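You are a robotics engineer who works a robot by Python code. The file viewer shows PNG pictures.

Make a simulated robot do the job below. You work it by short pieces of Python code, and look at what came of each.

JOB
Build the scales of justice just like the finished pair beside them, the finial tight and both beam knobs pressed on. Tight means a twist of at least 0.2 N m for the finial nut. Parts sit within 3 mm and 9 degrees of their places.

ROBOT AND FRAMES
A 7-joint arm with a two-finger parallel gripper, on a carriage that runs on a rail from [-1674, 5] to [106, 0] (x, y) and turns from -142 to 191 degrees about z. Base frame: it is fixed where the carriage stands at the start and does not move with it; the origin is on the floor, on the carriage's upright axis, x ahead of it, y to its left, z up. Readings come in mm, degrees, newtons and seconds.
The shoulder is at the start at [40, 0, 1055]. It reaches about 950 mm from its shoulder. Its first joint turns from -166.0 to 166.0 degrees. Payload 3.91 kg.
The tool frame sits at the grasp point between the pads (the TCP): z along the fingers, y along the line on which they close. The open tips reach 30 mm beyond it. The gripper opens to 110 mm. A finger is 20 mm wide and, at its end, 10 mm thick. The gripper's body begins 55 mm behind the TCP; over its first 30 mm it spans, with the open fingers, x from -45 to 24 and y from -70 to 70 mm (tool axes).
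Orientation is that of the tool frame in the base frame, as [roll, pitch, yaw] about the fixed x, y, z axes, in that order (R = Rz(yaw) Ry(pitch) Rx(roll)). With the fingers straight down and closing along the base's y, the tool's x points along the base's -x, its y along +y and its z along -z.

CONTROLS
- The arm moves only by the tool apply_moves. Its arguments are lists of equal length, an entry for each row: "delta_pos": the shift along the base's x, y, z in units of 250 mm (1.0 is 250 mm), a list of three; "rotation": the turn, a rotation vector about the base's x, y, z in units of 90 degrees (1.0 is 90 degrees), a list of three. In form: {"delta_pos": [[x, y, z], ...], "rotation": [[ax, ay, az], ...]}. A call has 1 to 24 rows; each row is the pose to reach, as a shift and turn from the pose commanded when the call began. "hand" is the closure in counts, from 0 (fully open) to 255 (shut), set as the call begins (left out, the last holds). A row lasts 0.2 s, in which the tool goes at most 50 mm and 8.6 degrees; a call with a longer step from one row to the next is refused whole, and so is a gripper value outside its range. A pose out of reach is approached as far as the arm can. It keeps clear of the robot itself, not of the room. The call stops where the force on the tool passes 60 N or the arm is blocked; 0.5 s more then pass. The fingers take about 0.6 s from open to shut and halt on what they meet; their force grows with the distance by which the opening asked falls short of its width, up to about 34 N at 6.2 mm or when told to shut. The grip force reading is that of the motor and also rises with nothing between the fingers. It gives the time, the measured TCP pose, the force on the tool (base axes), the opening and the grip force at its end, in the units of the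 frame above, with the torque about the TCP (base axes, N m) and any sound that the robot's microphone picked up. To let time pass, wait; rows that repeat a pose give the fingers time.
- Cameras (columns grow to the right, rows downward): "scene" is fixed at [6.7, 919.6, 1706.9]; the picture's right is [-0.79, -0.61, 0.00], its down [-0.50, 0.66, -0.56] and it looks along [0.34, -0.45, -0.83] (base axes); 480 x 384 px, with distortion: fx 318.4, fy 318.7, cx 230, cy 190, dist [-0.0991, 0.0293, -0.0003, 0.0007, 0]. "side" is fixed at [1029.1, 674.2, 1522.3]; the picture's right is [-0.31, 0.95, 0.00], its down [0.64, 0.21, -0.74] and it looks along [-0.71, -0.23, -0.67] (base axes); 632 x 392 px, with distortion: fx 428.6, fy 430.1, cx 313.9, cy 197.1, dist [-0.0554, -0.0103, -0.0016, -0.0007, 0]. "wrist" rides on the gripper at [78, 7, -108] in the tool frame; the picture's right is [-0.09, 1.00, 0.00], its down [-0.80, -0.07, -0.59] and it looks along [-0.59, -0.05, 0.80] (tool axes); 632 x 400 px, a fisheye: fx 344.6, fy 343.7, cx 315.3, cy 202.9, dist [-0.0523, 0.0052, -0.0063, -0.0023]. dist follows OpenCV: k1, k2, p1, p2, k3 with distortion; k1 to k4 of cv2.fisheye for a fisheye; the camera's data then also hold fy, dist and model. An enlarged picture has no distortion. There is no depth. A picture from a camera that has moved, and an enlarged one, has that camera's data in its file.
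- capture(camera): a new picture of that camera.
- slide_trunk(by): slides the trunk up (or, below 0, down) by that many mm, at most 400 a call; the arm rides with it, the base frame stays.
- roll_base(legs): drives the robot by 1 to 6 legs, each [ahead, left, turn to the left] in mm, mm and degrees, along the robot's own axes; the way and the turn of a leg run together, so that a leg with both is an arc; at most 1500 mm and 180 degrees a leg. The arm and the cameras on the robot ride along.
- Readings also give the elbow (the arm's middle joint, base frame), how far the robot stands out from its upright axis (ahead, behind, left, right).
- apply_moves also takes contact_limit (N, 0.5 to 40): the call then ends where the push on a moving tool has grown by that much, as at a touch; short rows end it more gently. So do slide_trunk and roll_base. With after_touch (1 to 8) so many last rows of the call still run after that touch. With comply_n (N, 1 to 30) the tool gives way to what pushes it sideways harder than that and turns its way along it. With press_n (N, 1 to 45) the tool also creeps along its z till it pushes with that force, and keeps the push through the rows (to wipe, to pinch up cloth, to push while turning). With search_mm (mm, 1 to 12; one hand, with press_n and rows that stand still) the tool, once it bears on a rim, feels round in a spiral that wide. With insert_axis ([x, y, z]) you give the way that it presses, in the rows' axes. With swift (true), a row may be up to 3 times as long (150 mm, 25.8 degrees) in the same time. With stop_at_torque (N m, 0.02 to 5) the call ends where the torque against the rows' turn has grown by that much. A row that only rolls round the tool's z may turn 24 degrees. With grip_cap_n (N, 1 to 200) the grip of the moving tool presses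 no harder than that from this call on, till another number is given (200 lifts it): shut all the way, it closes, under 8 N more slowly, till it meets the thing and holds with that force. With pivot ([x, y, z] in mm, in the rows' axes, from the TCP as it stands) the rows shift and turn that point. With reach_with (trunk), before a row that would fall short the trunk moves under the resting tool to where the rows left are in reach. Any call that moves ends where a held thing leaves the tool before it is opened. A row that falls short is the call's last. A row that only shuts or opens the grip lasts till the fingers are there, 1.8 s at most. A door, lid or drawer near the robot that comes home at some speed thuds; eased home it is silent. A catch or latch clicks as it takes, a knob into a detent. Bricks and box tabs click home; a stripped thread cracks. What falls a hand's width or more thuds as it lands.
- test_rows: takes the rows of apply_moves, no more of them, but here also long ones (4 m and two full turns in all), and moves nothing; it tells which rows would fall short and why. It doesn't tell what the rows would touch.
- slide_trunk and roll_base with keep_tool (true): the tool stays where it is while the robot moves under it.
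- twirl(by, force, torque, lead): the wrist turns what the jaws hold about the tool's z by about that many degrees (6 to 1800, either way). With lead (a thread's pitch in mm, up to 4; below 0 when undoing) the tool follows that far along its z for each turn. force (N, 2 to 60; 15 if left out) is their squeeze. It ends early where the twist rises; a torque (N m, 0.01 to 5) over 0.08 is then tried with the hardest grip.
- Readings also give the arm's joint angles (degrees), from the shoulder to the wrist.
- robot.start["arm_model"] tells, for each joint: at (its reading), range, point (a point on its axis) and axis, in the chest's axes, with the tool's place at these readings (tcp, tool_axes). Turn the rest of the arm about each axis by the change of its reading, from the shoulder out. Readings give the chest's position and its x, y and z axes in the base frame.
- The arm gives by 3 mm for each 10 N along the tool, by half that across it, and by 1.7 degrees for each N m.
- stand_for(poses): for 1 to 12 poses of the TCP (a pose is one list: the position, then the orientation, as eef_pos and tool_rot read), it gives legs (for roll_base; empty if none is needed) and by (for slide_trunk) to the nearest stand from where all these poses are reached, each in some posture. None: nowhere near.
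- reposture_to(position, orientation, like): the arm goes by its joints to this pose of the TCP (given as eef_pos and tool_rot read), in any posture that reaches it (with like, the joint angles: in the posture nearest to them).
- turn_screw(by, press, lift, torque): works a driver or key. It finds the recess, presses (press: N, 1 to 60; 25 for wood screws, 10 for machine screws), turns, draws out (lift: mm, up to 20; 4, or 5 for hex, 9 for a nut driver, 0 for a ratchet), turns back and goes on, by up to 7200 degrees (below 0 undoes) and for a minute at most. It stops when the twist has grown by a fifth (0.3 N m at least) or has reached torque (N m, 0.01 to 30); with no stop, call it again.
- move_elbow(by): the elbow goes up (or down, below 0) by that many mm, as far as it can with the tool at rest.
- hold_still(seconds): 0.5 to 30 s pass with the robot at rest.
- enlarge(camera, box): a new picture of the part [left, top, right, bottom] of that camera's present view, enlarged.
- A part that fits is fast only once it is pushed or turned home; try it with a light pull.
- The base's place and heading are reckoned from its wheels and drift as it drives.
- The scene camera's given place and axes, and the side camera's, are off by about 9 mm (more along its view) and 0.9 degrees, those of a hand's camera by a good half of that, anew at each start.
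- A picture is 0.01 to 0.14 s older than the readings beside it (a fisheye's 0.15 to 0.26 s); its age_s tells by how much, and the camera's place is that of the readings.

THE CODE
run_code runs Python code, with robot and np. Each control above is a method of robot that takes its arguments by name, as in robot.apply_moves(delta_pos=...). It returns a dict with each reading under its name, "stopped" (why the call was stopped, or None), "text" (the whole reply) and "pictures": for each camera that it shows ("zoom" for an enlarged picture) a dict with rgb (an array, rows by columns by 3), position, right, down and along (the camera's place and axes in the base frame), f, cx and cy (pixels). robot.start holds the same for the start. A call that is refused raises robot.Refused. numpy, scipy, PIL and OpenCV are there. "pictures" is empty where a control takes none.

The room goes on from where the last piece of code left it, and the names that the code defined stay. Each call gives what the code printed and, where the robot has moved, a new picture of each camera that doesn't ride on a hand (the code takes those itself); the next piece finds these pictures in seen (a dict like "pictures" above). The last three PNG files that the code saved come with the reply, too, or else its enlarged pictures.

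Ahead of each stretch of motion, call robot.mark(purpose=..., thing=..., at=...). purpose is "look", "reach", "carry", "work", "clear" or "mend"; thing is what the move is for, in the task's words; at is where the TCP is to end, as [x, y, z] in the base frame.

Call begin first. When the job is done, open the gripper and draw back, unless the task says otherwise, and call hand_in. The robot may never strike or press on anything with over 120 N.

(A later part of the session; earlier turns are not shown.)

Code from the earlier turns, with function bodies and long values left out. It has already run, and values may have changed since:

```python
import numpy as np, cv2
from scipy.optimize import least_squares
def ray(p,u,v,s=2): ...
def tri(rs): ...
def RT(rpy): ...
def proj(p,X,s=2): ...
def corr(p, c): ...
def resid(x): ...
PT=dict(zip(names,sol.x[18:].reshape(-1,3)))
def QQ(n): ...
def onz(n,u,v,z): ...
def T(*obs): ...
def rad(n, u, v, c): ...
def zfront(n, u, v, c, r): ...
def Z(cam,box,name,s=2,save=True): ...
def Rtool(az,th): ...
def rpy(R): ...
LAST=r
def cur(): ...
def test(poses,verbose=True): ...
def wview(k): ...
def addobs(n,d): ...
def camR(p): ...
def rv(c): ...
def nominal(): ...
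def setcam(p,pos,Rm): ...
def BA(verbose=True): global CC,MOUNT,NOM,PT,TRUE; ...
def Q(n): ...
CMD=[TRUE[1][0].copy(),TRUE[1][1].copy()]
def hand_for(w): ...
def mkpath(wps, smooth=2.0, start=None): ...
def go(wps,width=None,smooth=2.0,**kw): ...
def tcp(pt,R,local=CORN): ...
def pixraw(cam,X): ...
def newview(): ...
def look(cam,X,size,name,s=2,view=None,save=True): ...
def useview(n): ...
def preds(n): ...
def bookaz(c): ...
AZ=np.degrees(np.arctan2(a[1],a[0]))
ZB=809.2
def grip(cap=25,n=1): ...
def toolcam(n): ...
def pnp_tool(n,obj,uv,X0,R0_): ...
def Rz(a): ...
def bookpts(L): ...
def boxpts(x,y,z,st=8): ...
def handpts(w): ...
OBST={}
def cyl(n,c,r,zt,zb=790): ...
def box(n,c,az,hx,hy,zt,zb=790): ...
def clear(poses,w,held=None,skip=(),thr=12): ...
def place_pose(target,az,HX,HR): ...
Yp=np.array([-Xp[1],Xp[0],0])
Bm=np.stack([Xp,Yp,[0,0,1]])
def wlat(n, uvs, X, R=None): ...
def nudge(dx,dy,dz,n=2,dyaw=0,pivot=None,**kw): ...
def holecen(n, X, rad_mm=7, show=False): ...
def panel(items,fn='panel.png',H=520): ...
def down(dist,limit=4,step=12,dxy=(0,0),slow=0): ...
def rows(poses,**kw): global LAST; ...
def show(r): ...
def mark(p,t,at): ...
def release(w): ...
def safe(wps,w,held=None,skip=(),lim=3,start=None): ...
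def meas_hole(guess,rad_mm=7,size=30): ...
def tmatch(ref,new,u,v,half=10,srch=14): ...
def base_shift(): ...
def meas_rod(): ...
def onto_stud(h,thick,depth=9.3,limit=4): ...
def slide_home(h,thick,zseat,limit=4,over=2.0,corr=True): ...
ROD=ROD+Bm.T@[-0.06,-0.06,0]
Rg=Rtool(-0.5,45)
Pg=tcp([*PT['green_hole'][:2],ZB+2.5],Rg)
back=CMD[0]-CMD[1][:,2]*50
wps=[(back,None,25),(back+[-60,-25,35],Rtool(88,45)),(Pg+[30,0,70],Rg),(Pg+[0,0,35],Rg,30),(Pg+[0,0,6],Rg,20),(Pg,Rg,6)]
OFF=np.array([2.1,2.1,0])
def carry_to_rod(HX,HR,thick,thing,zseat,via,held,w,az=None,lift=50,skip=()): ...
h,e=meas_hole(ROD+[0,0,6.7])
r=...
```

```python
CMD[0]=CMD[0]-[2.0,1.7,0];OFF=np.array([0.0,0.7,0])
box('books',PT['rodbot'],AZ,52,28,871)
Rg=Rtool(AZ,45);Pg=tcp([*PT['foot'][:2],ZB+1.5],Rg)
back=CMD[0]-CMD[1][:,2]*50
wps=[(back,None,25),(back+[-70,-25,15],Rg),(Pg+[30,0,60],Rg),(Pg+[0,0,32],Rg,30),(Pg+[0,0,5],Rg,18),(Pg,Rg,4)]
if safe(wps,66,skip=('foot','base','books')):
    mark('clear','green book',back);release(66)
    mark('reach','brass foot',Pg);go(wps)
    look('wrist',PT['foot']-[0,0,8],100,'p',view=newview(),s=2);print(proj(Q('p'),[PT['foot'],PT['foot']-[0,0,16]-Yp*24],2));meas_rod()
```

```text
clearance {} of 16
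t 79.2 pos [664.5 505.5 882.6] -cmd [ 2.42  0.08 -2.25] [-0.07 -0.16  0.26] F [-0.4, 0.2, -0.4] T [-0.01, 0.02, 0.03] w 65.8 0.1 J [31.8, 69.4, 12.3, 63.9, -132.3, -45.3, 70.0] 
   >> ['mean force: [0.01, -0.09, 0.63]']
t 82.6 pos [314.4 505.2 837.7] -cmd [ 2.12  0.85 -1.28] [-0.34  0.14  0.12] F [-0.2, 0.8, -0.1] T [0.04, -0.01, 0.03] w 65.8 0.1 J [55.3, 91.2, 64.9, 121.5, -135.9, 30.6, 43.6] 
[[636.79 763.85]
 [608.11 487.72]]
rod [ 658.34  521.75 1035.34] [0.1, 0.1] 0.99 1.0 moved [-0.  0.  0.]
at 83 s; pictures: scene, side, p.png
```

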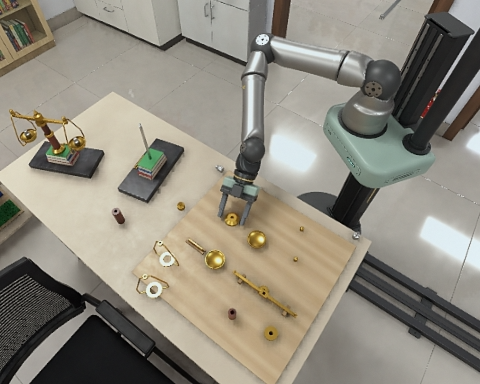

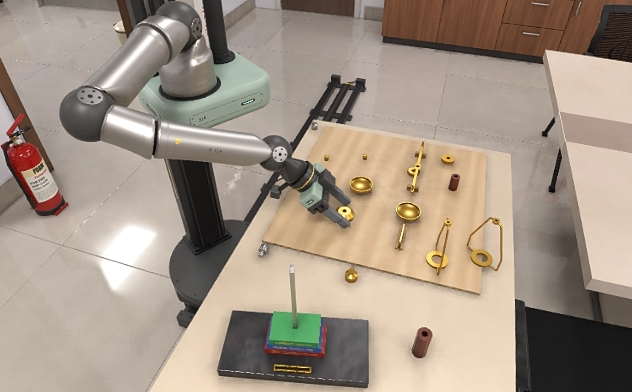

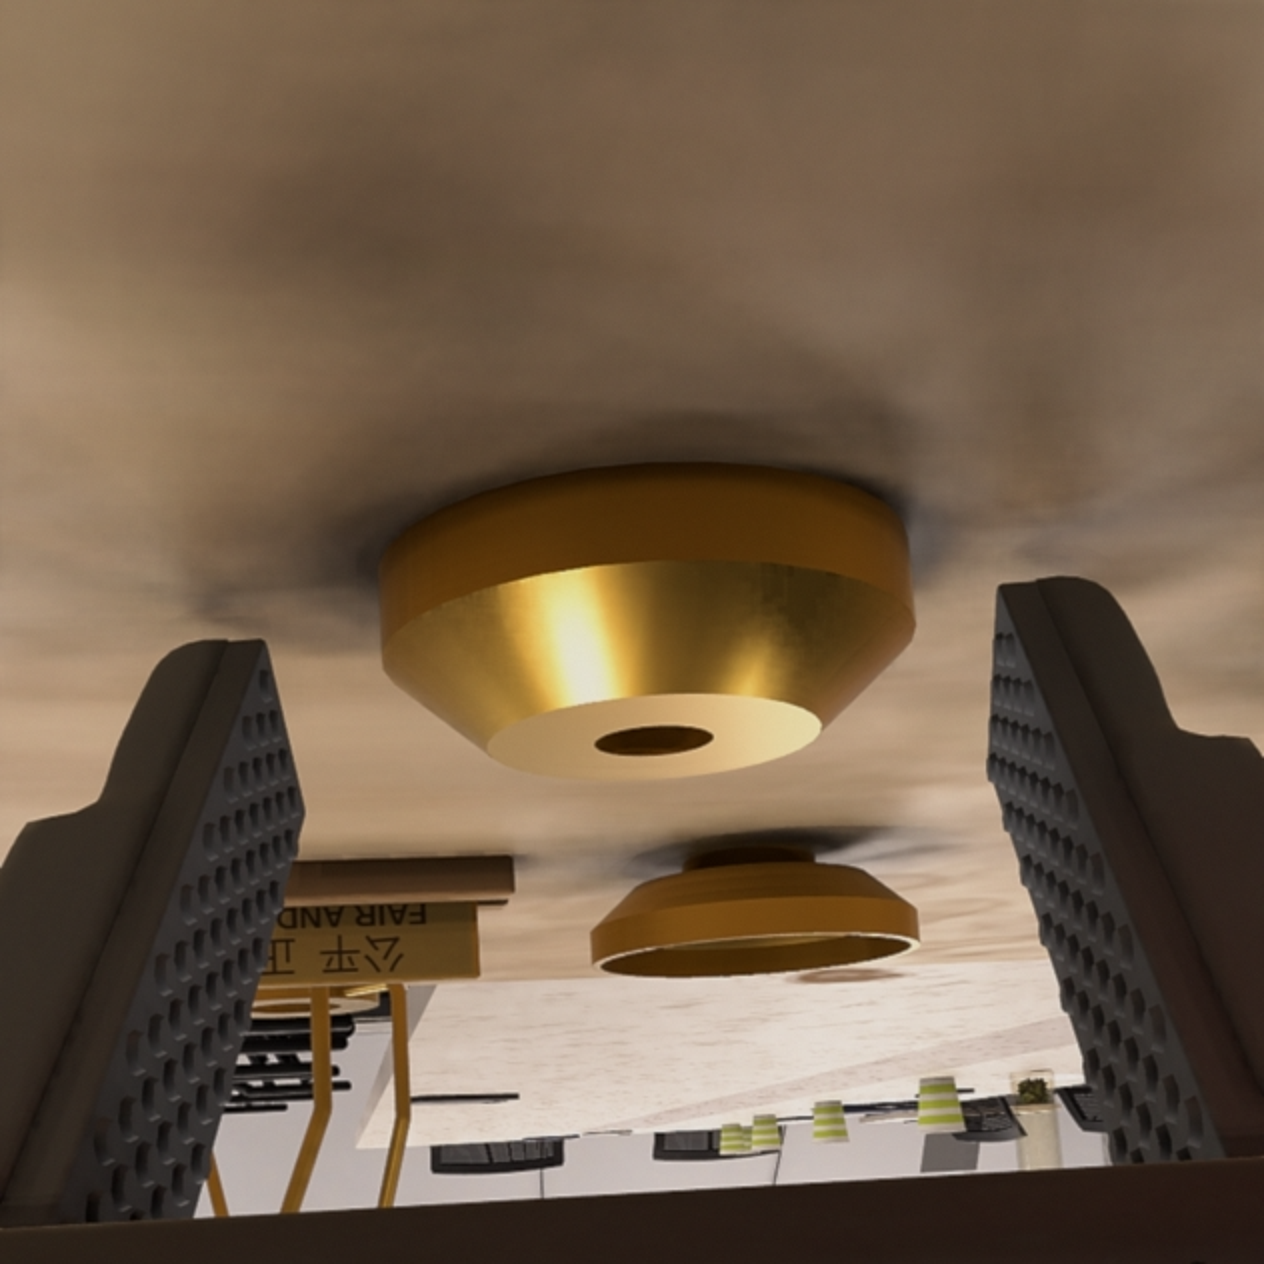

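```python
def fit_round(n,obs,X0,q=None):
    # obs: ('c',u,v,dz) centre ; ('e',u,v,r,dz) point on circle ; ('s',u,v,r) silhouette of vertical cylinder. Returns world centre under camera Q(n)
    q=q or Q(n)
    def f(x):
        r=[]
        for o in obs:
            c,d=ray(q,o[1],o[2]);X=X0+x
            if o[0]=='c': Y=X+[0,0,o[3]]-c;r+=list(np.cross(Y,d))
            elif o[0]=='s':
                nn=np.cross(d,[0,0,1]);nn/=np.linalg.norm(nn);r.append(abs((X-c)@nn)-o[3])
            else:
                a=np.radians(np.arange(0,360,.25));C=X+np.c_[o[3]*np.cos(a),o[3]*np.sin(a),np.full(len(a),o[4])]-c;r.append(np.linalg.norm(np.cross(C,d),axis=1).min())
        return np.r_[r,x*0.01]
    s=least_squares(f,np.zeros(3),diff_step=None);print('fit res',np.round(s.fun[:-3],2));return X0+s.x
X=fit_round('p',[('c',654,740,0),('s',381,600,23.8),('s',913,590,23.8),('s',487,748,15),('s',821,726,15)],PT['foot']);print(Bm@(X-PT['foot']))
look('side',PT['foot'],70,'i1');look('scene',PT['foot'],90,'i2');
for n in('i1','i2'): print(proj(Q(n),CMD[0]+np.array([[10,33,30],[-10,33,30],[10,-33,30],[-10,-33,30]])@CMD[1].T).round())
```

```text
fit res [ 0.   -0.01 -0.02 -0.02  0.1  -0.02 -0.11]
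[-1.66  1.09 -2.33]
[[648. 250.]
 [808. 146.]
 [623. 753.]
 [790. 650.]]
[[732. 538.]
 [688. 577.]
 [236. 344.]
 [183. 379.]]
at 83 s; pictures: i1.png, i2.png
```

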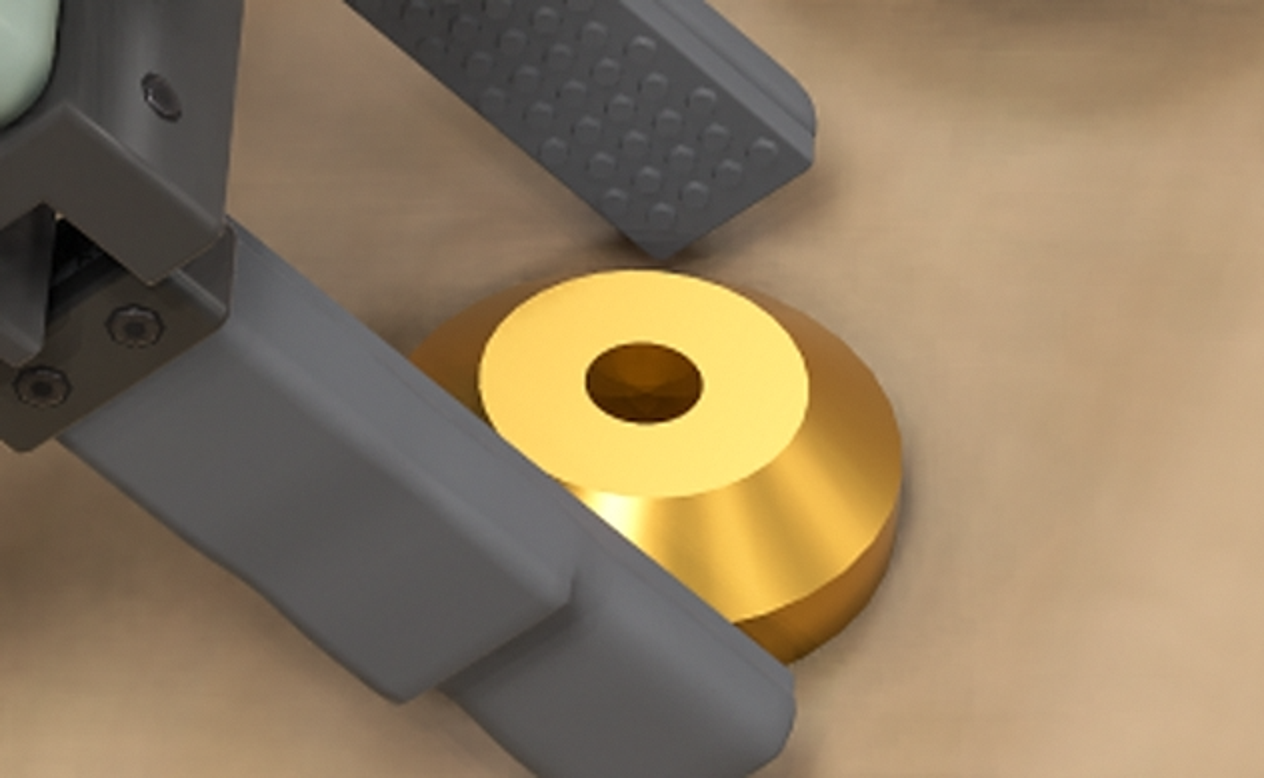

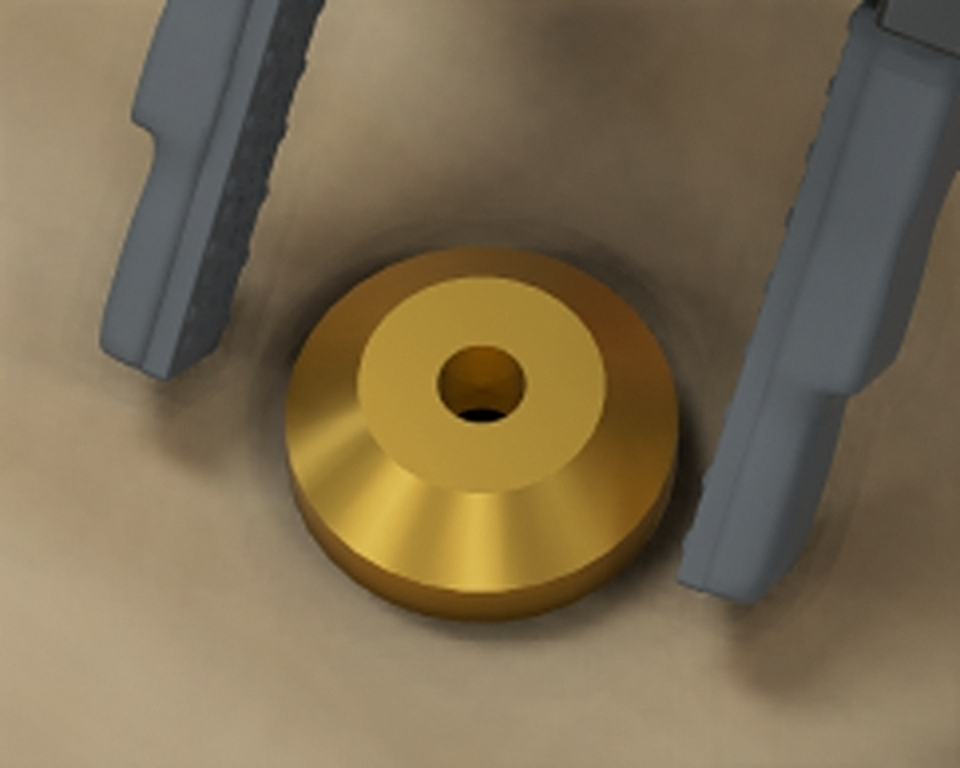

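```python
OBST.pop('foot')
grip(30)
def cylpts(r,z0,z1):
    a=np.radians(np.arange(0,360,20));return np.array([[r*np.cos(t),r*np.sin(t),z] for t in a for z in np.linspace(z0,z1,max(2,int((z1-z0)/8)+1))]+[[0,0,z0]])
if 45<LAST['width']<50:
    HX=CMD[1].T@(PT['foot']-CMD[0]);HX[1]=0;HR=CMD[1].T@Rz(AZ)
    look('wrist',PT['foot']-[0,0,8],100,'p',view=newview(),s=1)
    held=HX+cylpts(24,-16,0)@HR.T
    if carry_to_rod(HX,HR,16,'brass foot',870.7,lambda P,R:[([480,490,1055],R)],held,48):
        h,e=meas_hole(ROD+[0,0,20],9);print(e,'hole-rod',Bm@(h-ROD))
        look('wrist',ROD+[0,0,5],100,'i3',view=newview(),s=1)
```

```text
t 83.6 pos [314.1 505.  838. ] -cmd [ 1.82  0.65 -0.98] [-0.03 -0.3  -0.08] F [0.1, -0.7, 1.1] T [-0.05, 0.04, 0.01] w 43.8 26.1 J [55.5, 91.5, 65.0, 121.7, -136.7, 30.9, 43.7] 
   >> ['mean force: [0.26, -0.04, 0.3]']
at 84 s; pictures: scene, side
```

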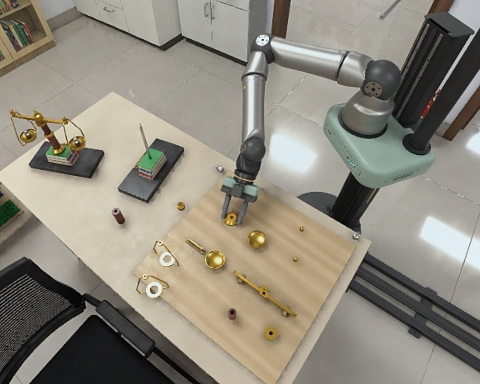

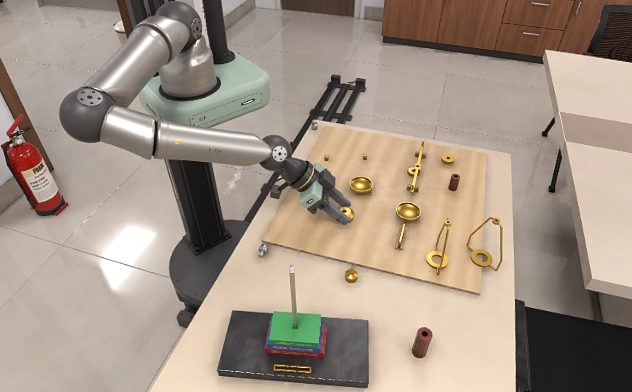

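```python
look('wrist',PT['foot']-[0,0,8],100,'p',view=newview(),s=2);look('side',PT['foot'],70,'i1',s=1);look('scene',PT['foot'],90,'i2',s=1);
```

```text
at 84 s; pictures: p.png, i1.png, i2.png
```

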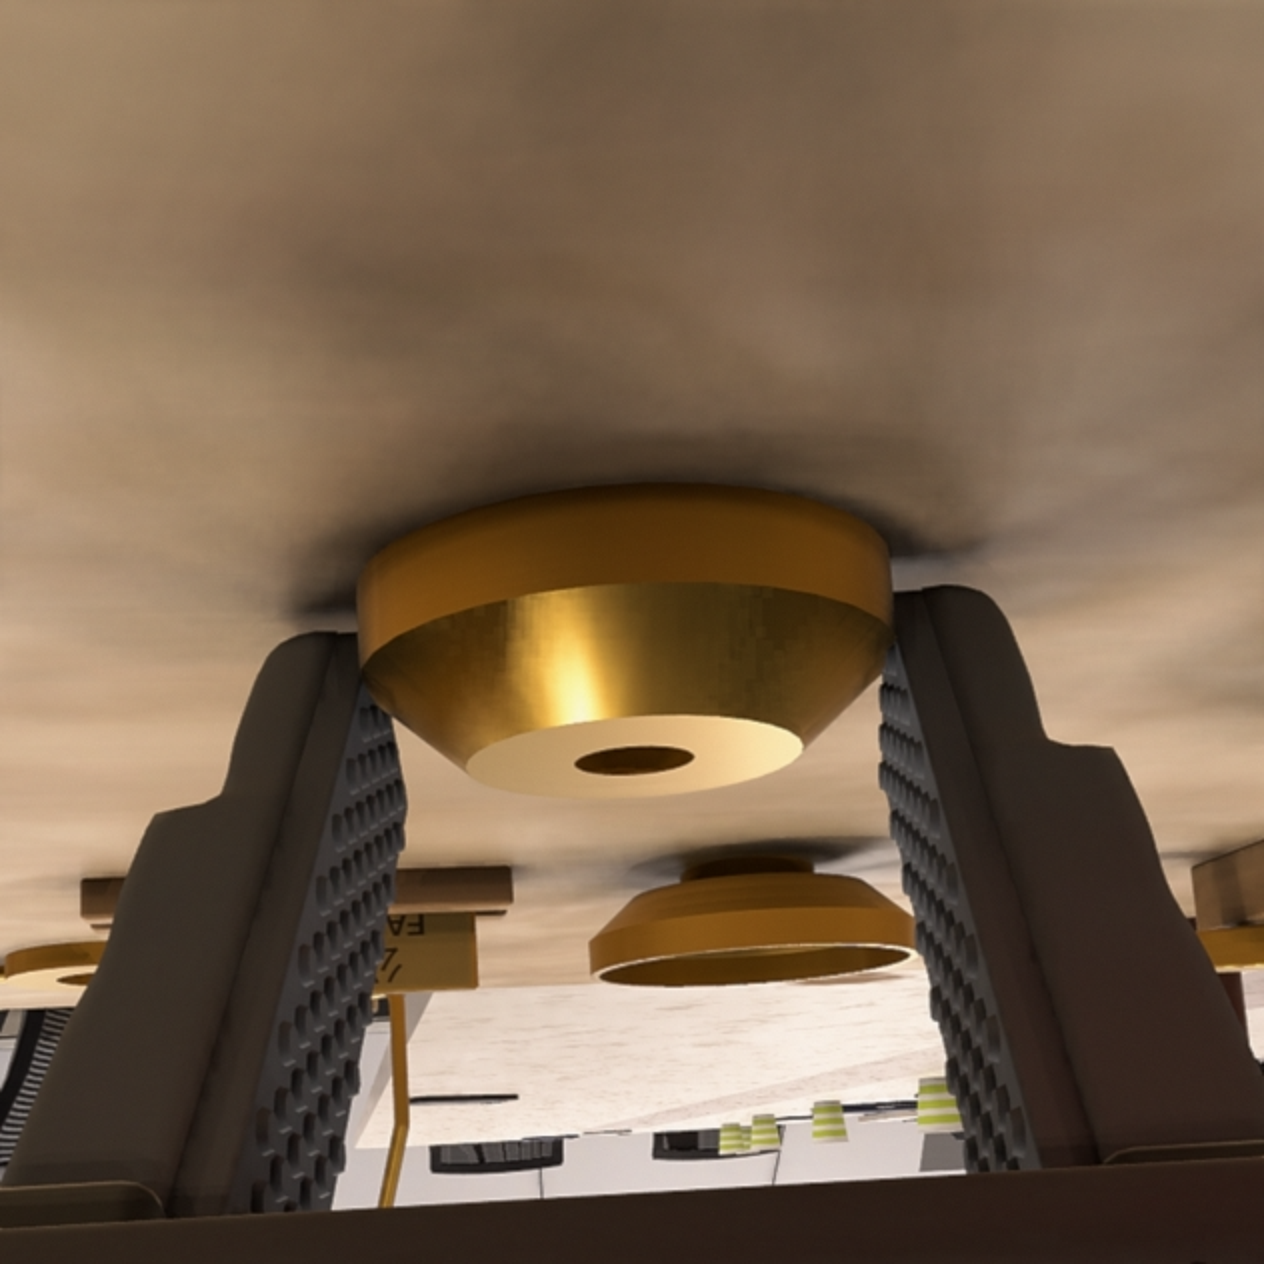

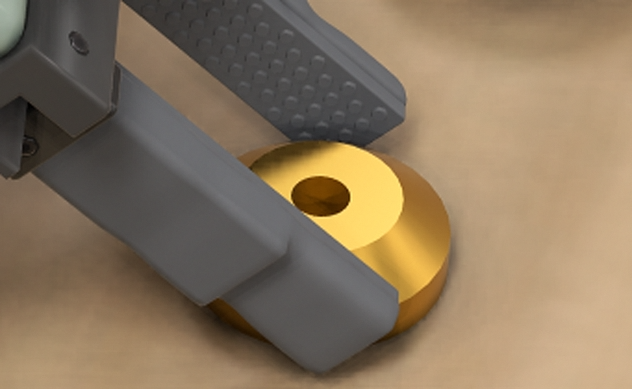

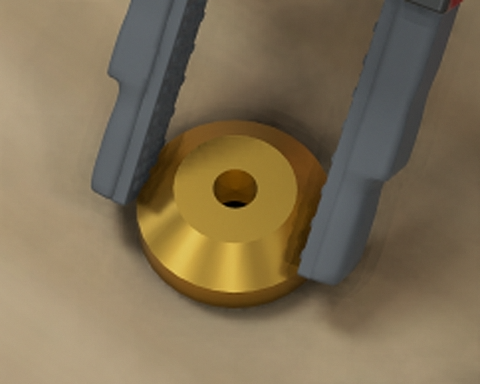

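```python
X=fit_round('p',[('c',635,760,0),('s',357,620,23.8),('s',892,590,23.8),('s',467,766,15),('s',803,746,15)],PT['foot']);print(Bm@(X-PT['foot']))
HX=CMD[1].T@(X-CMD[0]);HR=CMD[1].T@Rz(AZ);print(HX)
held=HX+cylpts(24,-16,0)@HR.T
if carry_to_rod(HX,HR,16,'brass foot',870.7,lambda P,R:[([480,490,1055],R)],held,48):
    h,e=meas_hole(ROD+[0,0,20],9);print(e,'hole-rod',Bm@(h-ROD))
    look('wrist',ROD+[0,0,5],100,'i3',view=newview(),s=2)
```

```text
fit res [-0.    0.01  0.05  0.14 -0.02 -0.15 -0.05]
[ 0.19  0.06 -0.38]
[-0.03 -0.19 20.05]
clearance {'rod': (4.3, 15, [11.0, -0.0, 31.0])} of 16
t 87.4 pos [ 662.7  508.5 1069.6] -cmd [ 1.62  0.03 -0.9 ] [-0.16 -0.18  0.06] F [0.0, -0.6, -1.6] T [-0.04, 0.01, 0.01] w 43.8 30.9 J [57.4, 82.5, 89.8, 66.1, -52.4, 58.8, -46.4] 
[0.1, 0.1] hole-rod [-0.64  0.16 19.65]
at 87 s; pictures: scene, side, panel.png, i3.png
```

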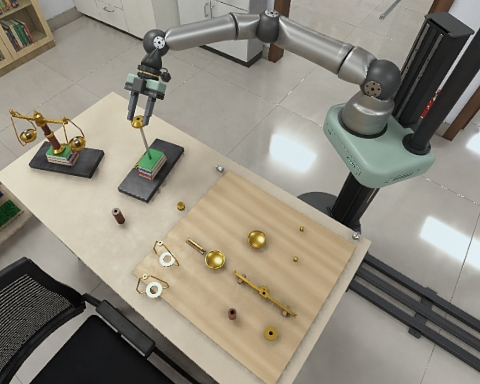

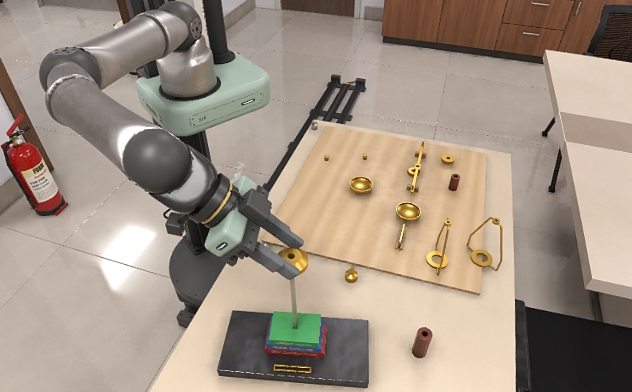

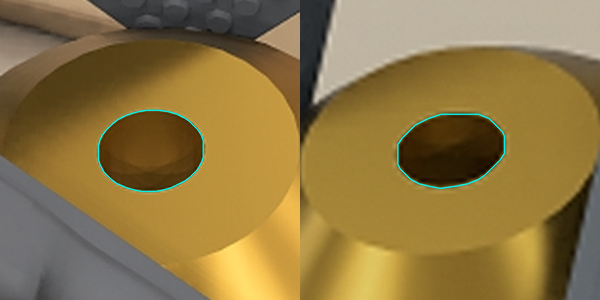

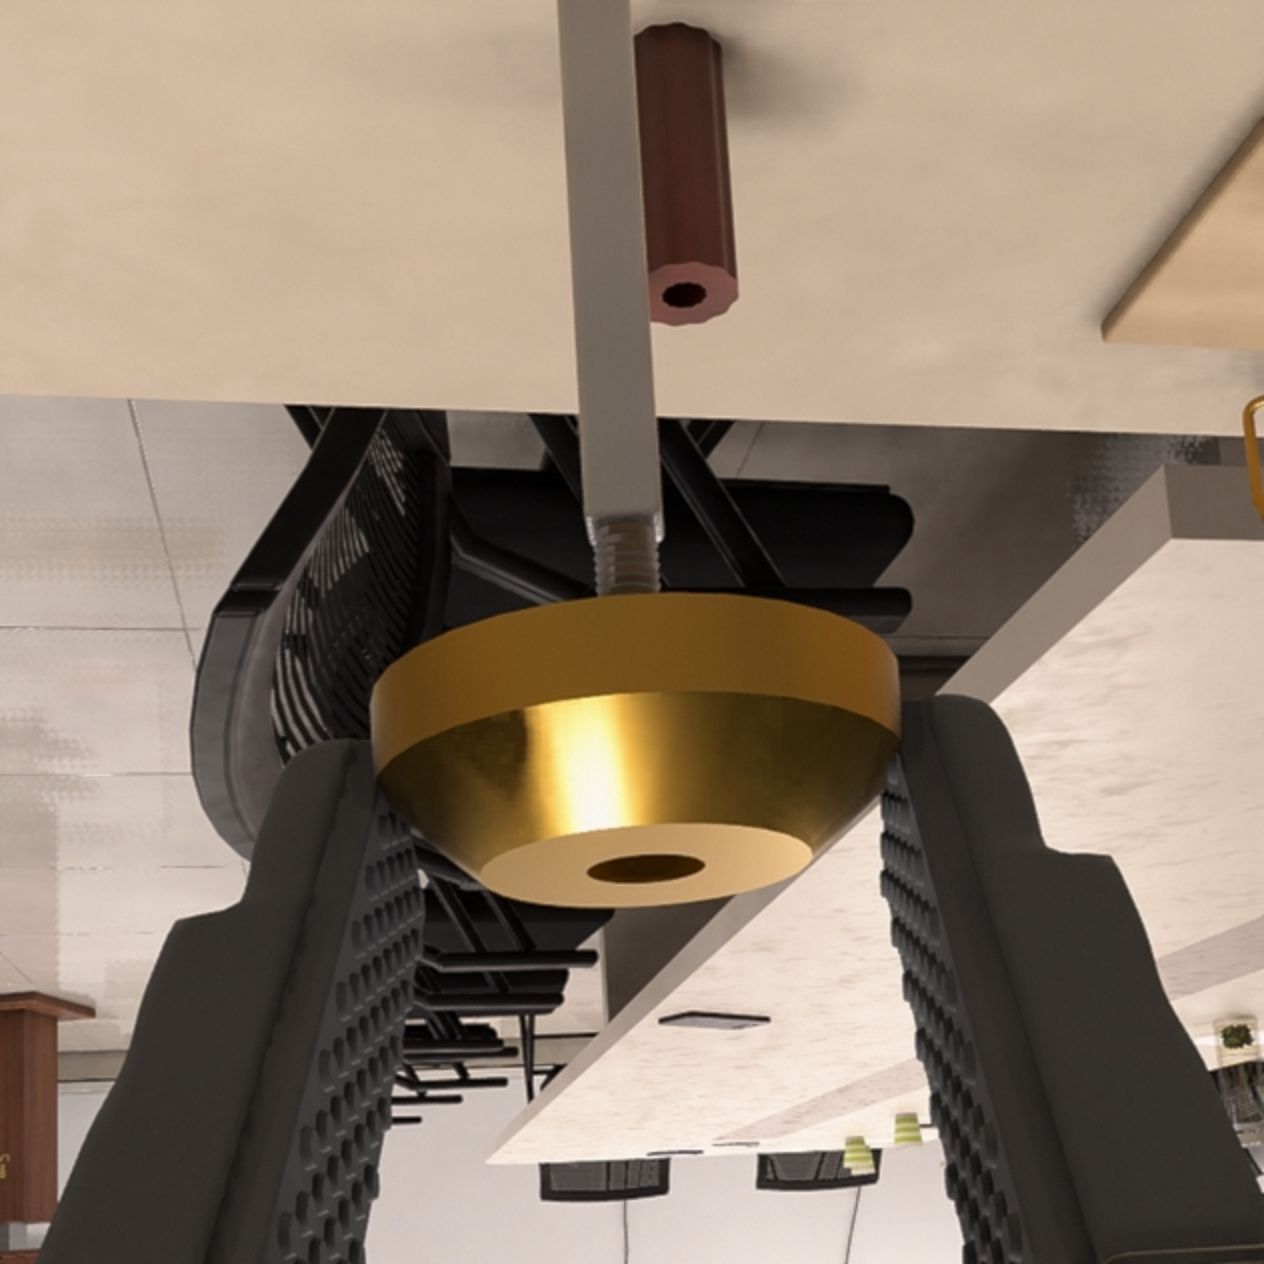

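```python
r=onto_stud(h,16,depth=8)
h,e=meas_hole(ROD+[0,0,8],9);print(e,'hole-rod',Bm@(h-ROD))
if not r['stopped'] and np.abs(Bm@(h-ROD))[:2].max()<1.2:
    r,left=slide_home(h,16,870.7,limit=3.5)
    print(LAST['elbow'])
    if left>5: look('side',ROD+[0,0,3],30,'i1');look('scene',ROD+[0,0,3],45,'i2')
    else: look('side',ROD+[0,0,-160],100,'i1',s=1);
```

```text
t 88.7 pos [ 663.6  507.4 1057.2] -cmd [ 1.86 -1.06 -1.66] [-0.16 -0.18  0.06] F [0.1, -0.1, -1.2] T [-0.01, -0.01, 0.0] w 43.8 30.3 J [57.4, 83.2, 89.1, 66.3, -52.6, 57.9, -46.8] 
[0.1, 0.1] hole-rod [-0.24  0.64  8.15]
t 90.3 pos [ 663.3  508.6 1053.4] -cmd [ 1.18  0.71 -1.66] [ 0.02 -0.07  0.13] F [-0.1, 0.7, 0.2] T [-0.03, -0.02, 0.0] w 43.8 30.3 J [57.4, 83.5, 88.7, 66.2, -52.4, 57.6, -47.3] STOP stopped in row 5: the force on the tool changed by as much as was asked; the commanded pose now lies on the row's line, as far along as the tool got
height over seat 152.99
[511.5, 58.9, 1185.4]
at 90 s; pictures: scene, side, panel.png, i1.png, i2.png
```

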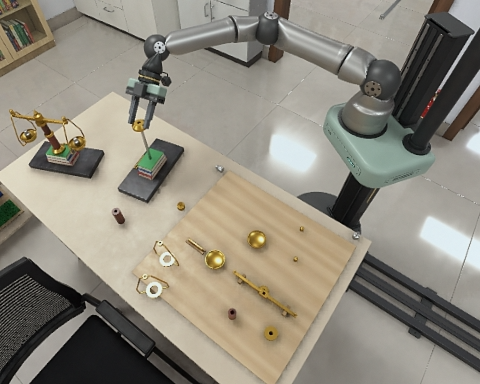

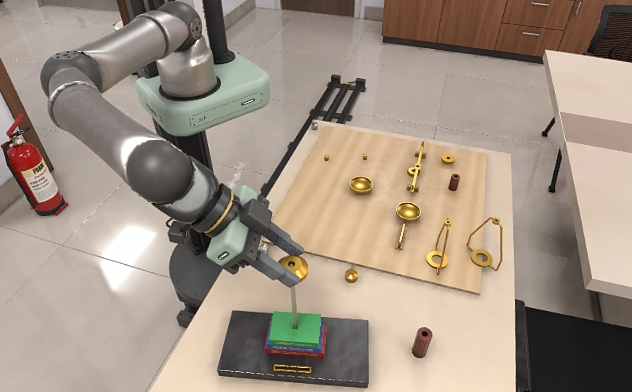

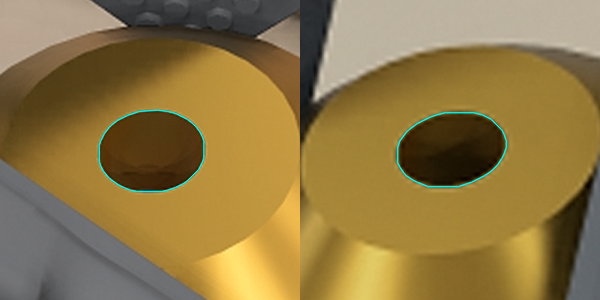

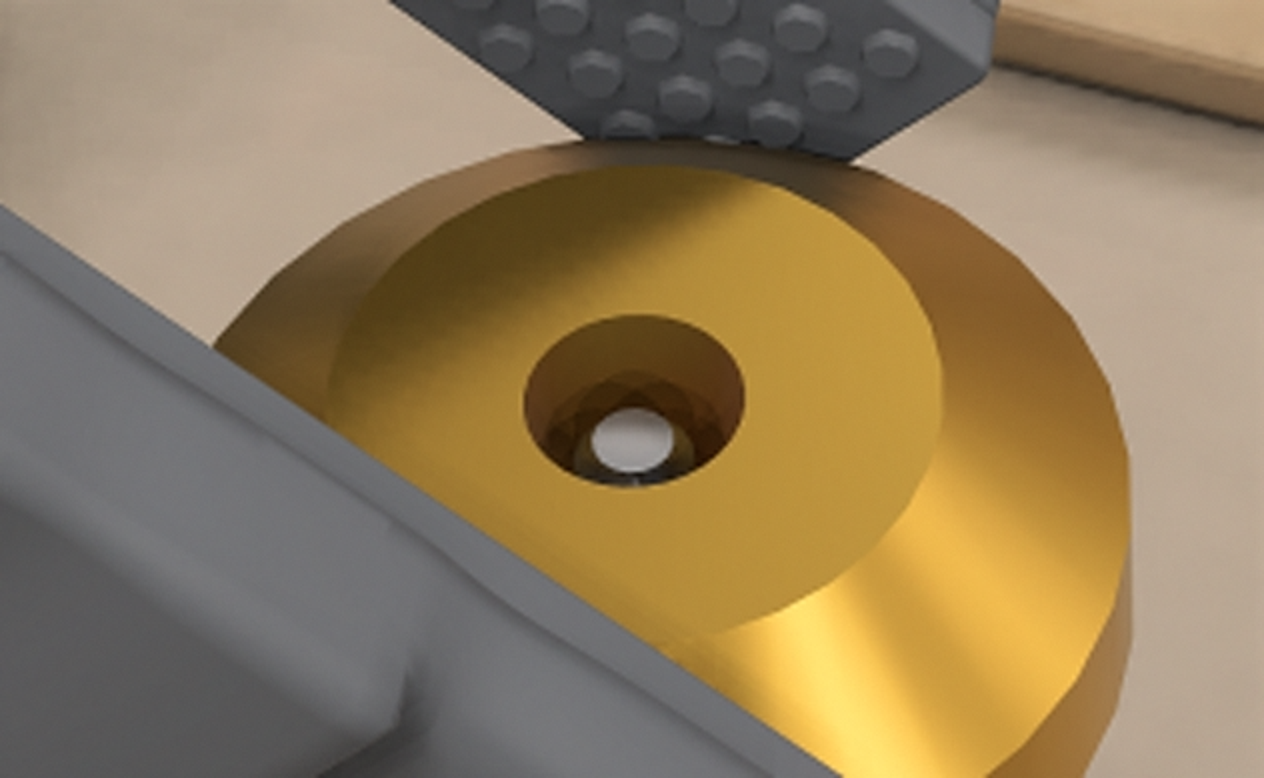

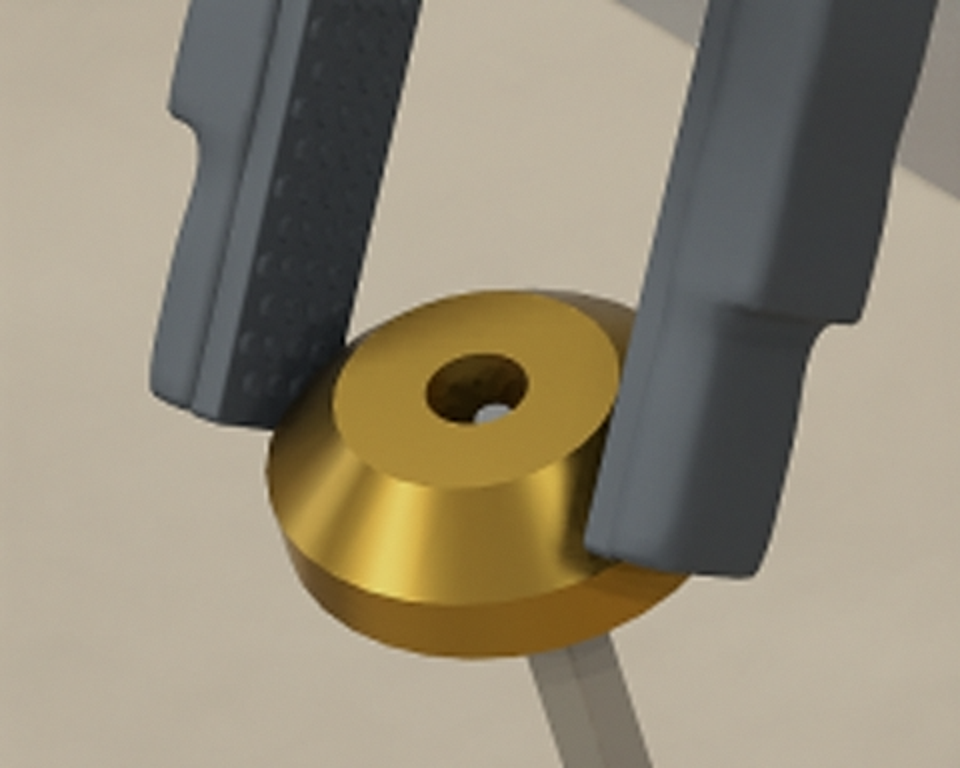

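```python
h,e=T(('i1',634.5,401),('i2',477,388));s_,e2=T(('i1',632.5,439),('i2',493,418));print(Bm@(h-ROD),e,Bm@(s_-ROD),e2)
print('rim r',rad('i1',1131,520,h),rad('i2',266,465,h),'top r',rad('i1',943,400,h),rad('i2',332,405,h),rad('i2',620,375,h),'hole',rad('i1',523,403,h),rad('i1',746,398,h))
print('front z',zfront('i2',465,603,h,23.8),zfront('i2',475,658,h,23.8))
look('wrist',ROD+[0,0,-5],70,'i3',view=newview(),s=2);
```

```text
[0.73 0.17 3.94] [0.2, 0.2] [-0.08 -0.07 -0.08] [0.0, 0.0]
rim r (23.92, 1029.2) (22.98, 1037.2) top r (14.98, 1038.2) (14.56, 1042.4) (14.69, 1036.4) hole (5.22, 1039.6) (5.5, 1038.8)
front z 1031.6 1023.6
at 90 s; pictures: i3.png
```

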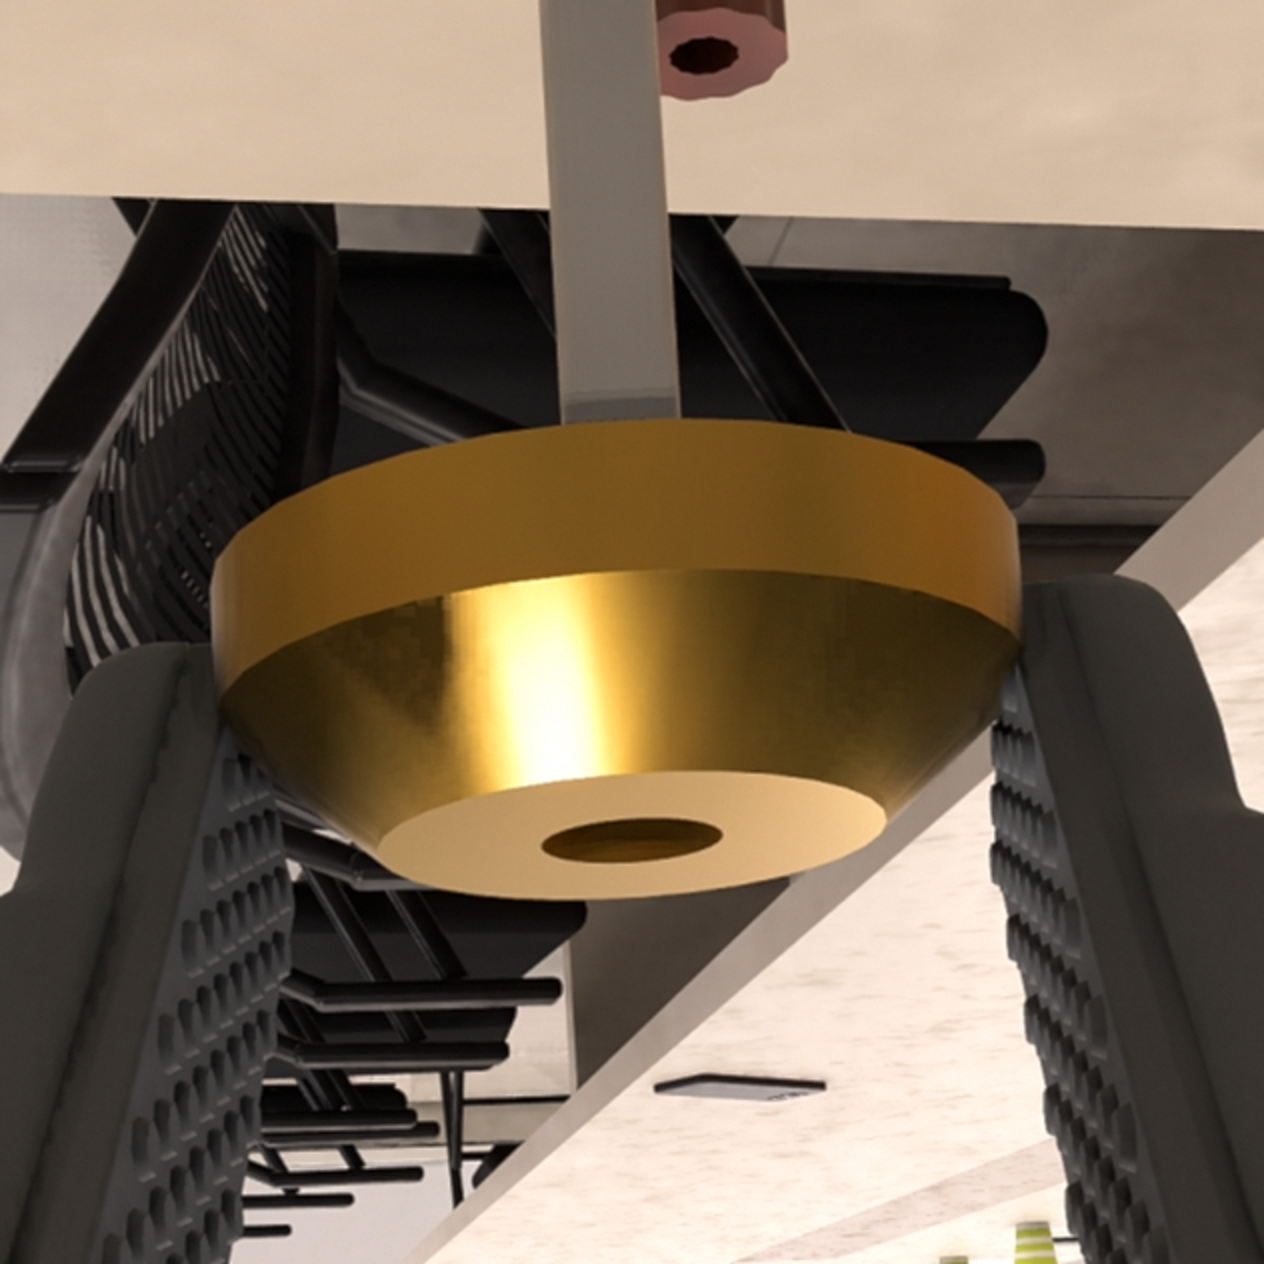

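```python
r,left=slide_home(h,16,870.7,limit=3.5)
print(LAST['elbow'])
if left>5: look('side',ROD+[0,0,3],30,'i1');look('scene',ROD+[0,0,3],45,'i2')
else: look('side',ROD+[0,0,-160],100,'i1',s=1);
```

```text
t 97.8 pos [662.2 508.4 900.2] -cmd [ 0.76  0.84 -0.27] [-0.08 -0.09  0.03] F [-0.5, -0.7, 2.0] T [-0.01, 0.04, 0.01] w 43.8 30.5 J [56.8, 93.7, 81.3, 65.3, -54.0, 48.5, -54.8] 
height over seat -2.0
[507.7, 62.6, 1106.2]
at 98 s; pictures: scene, side, i1.png
```

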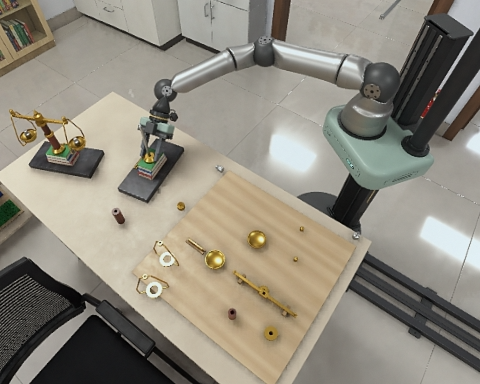

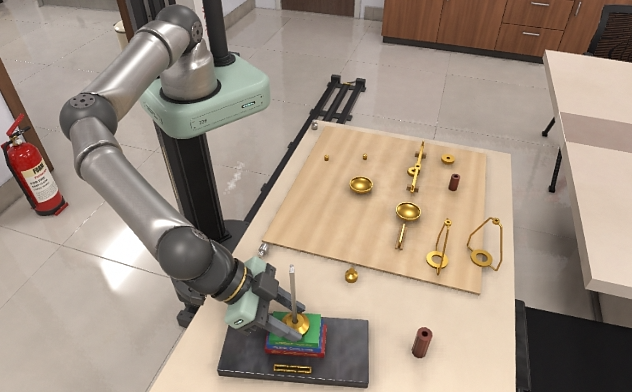

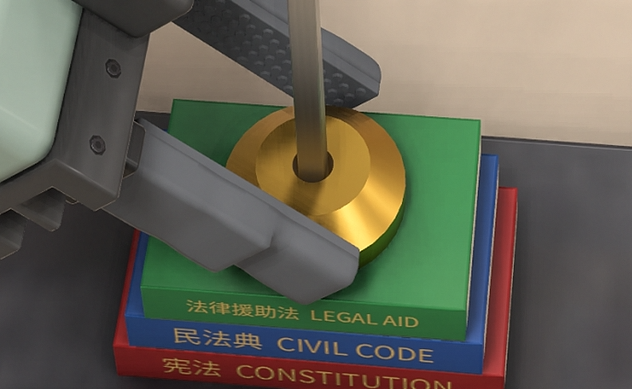

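```python
cyl('stack',ROD,24,887);print(PT['lowcol'])
Rg=Rtool(62,45);Pg=tcp([*PT['lowcol'][:2],826],Rg);fw=np.array([np.cos(np.radians(62)),np.sin(np.radians(62)),0])
back=CMD[0]-CMD[1][:,2]*45
wps=[(back,None,25),(back+[-100,-5,0],Rtool(85,45)),([535,600,910],Rg),(Pg-fw*45+[0,0,12],Rg,35),(Pg-fw*6+[0,0,1],Rg,18),(Pg,Rg,5)]
test([(w[0],CMD[1] if w[1] is None else w[1]) for w in wps])
if safe(wps,50,skip=('base','books','stack')):
    mark('clear','brass foot',back);release(58)
    mark('reach','long fluted column',Pg);go(wps,width=46)
    look('wrist',PT['lowcol']-[0,0,28],100,'p',view=newview(),s=1);print(proj(Q('p'),[PT['lowcol']],1));meas_rod()
```

```text
[601.09 735.72 862.48]
every row is in reach
clearance {} of 16
t 98.5 pos [663.6 508.2 899.5] -cmd [ 2.16  0.64 -0.97] [-0.1  -0.02  0.1 ] F [0.1, -0.8, -1.0] T [0.03, 0.01, 0.05] w 57.8 0.0 J [56.8, 93.8, 81.2, 65.3, -54.0, 48.4, -54.8] 
   >> ['mean force: [0.21, 0.02, 0.66]']
t 102.3 pos [595.9 723.8 851.8] -cmd [ 1.45  0.57 -2.48] [-0.24 -0.03  0.36] F [0.9, -0.6, 0.0] T [-0.02, -0.05, 0.0] w 46.2 0.0 J [8.5, 78.6, 18.2, 49.0, -29.0, 10.2, 7.9] 
[[324.28 491.43]]
rod [ 658.34  521.75 1035.34] [0.1, 0.1] 0.99 1.0 moved [-0.01 -0.   -0.  ]
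at 102 s; pictures: scene, side, p.png
```

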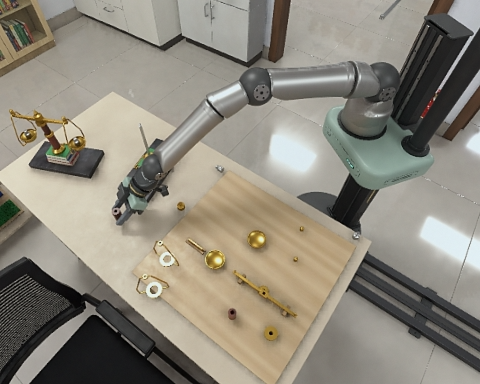

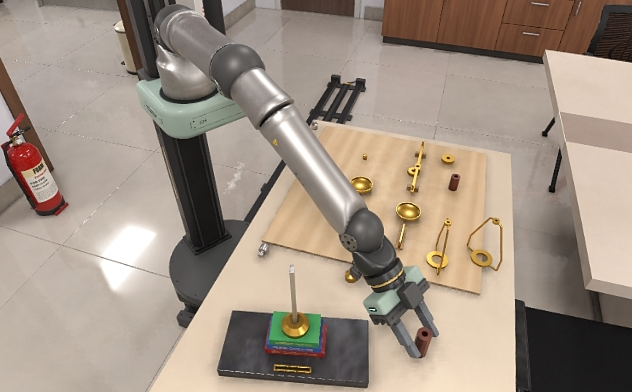

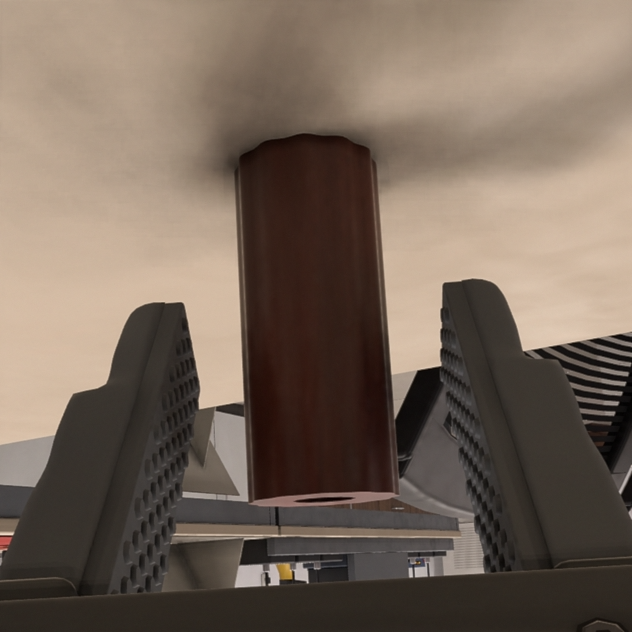

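```python
OBST.pop('lowcol')
grip(25)
if 21<LAST['width']<28:
    HX=CMD[1].T@(PT['lowcol']+[0,0,1.0]-CMD[0]);HX[1]=0;HR=CMD[1].T@Rz(62)
    held=HX+cylpts(13,-61,0)@HR.T
    Pp,Rp=place_pose(ROD+Bm.T@OFF+[0,0,61+5.5],AZ,HX,HR)
    wps=[(CMD[0]+[0,0,40],None,30),([570,630,1050],Rtool(70,45)),(Pp+[-30,15,16],Rp),(Pp+[-4,2,5],Rp,20),(Pp,Rp,4)]
    test([(w[0],CMD[1] if w[1] is None else w[1]) for w in wps])
    if safe(wps,26,held,lim=2):
        mark('carry','long fluted column',Pp+[0,0,-154]);go(wps)
        h,e=meas_hole(ROD+[0,0,65],9);print(e,'hole-rod',Bm@(h-ROD))
        look('wrist',ROD+[0,0,25],100,'i3',view=newview(),s=2);look('side',ROD+[0,0,15],50,'i1')
```

```text
t 103.9 pos [596.1 723.7 852.3] -cmd [ 1.65  0.47 -1.98] [-0.1  -0.19  0.09] F [0.0, 0.1, 3.0] T [0.04, 0.01, -0.02] w 23.7 20.4 J [8.2, 78.5, 17.6, 49.1, -28.8, 10.0, 8.5] 
   >> ['mean force: [-0.03, 0.08, 0.4]']
every row is in reach
clearance {'rod': (4.8, 14, [27.0, -0.0, 47.0])} of 15
t 107.4 pos [ 664.5  508.4 1089.8] -cmd [ 3.25 -0.16 -2.85] [-0.11  0.05  0.17] F [-0.4, -0.6, -0.1] T [-0.01, 0.0, -0.01] w 23.7 20.2 J [55.3, 69.7, 72.6, 64.4, -27.9, 53.8, -56.4] 
[0.1, 0.1] hole-rod [ 0.15 -0.17 63.9 ]
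at 107 s; pictures: scene, side, panel.png, i3.png, i1.png
```

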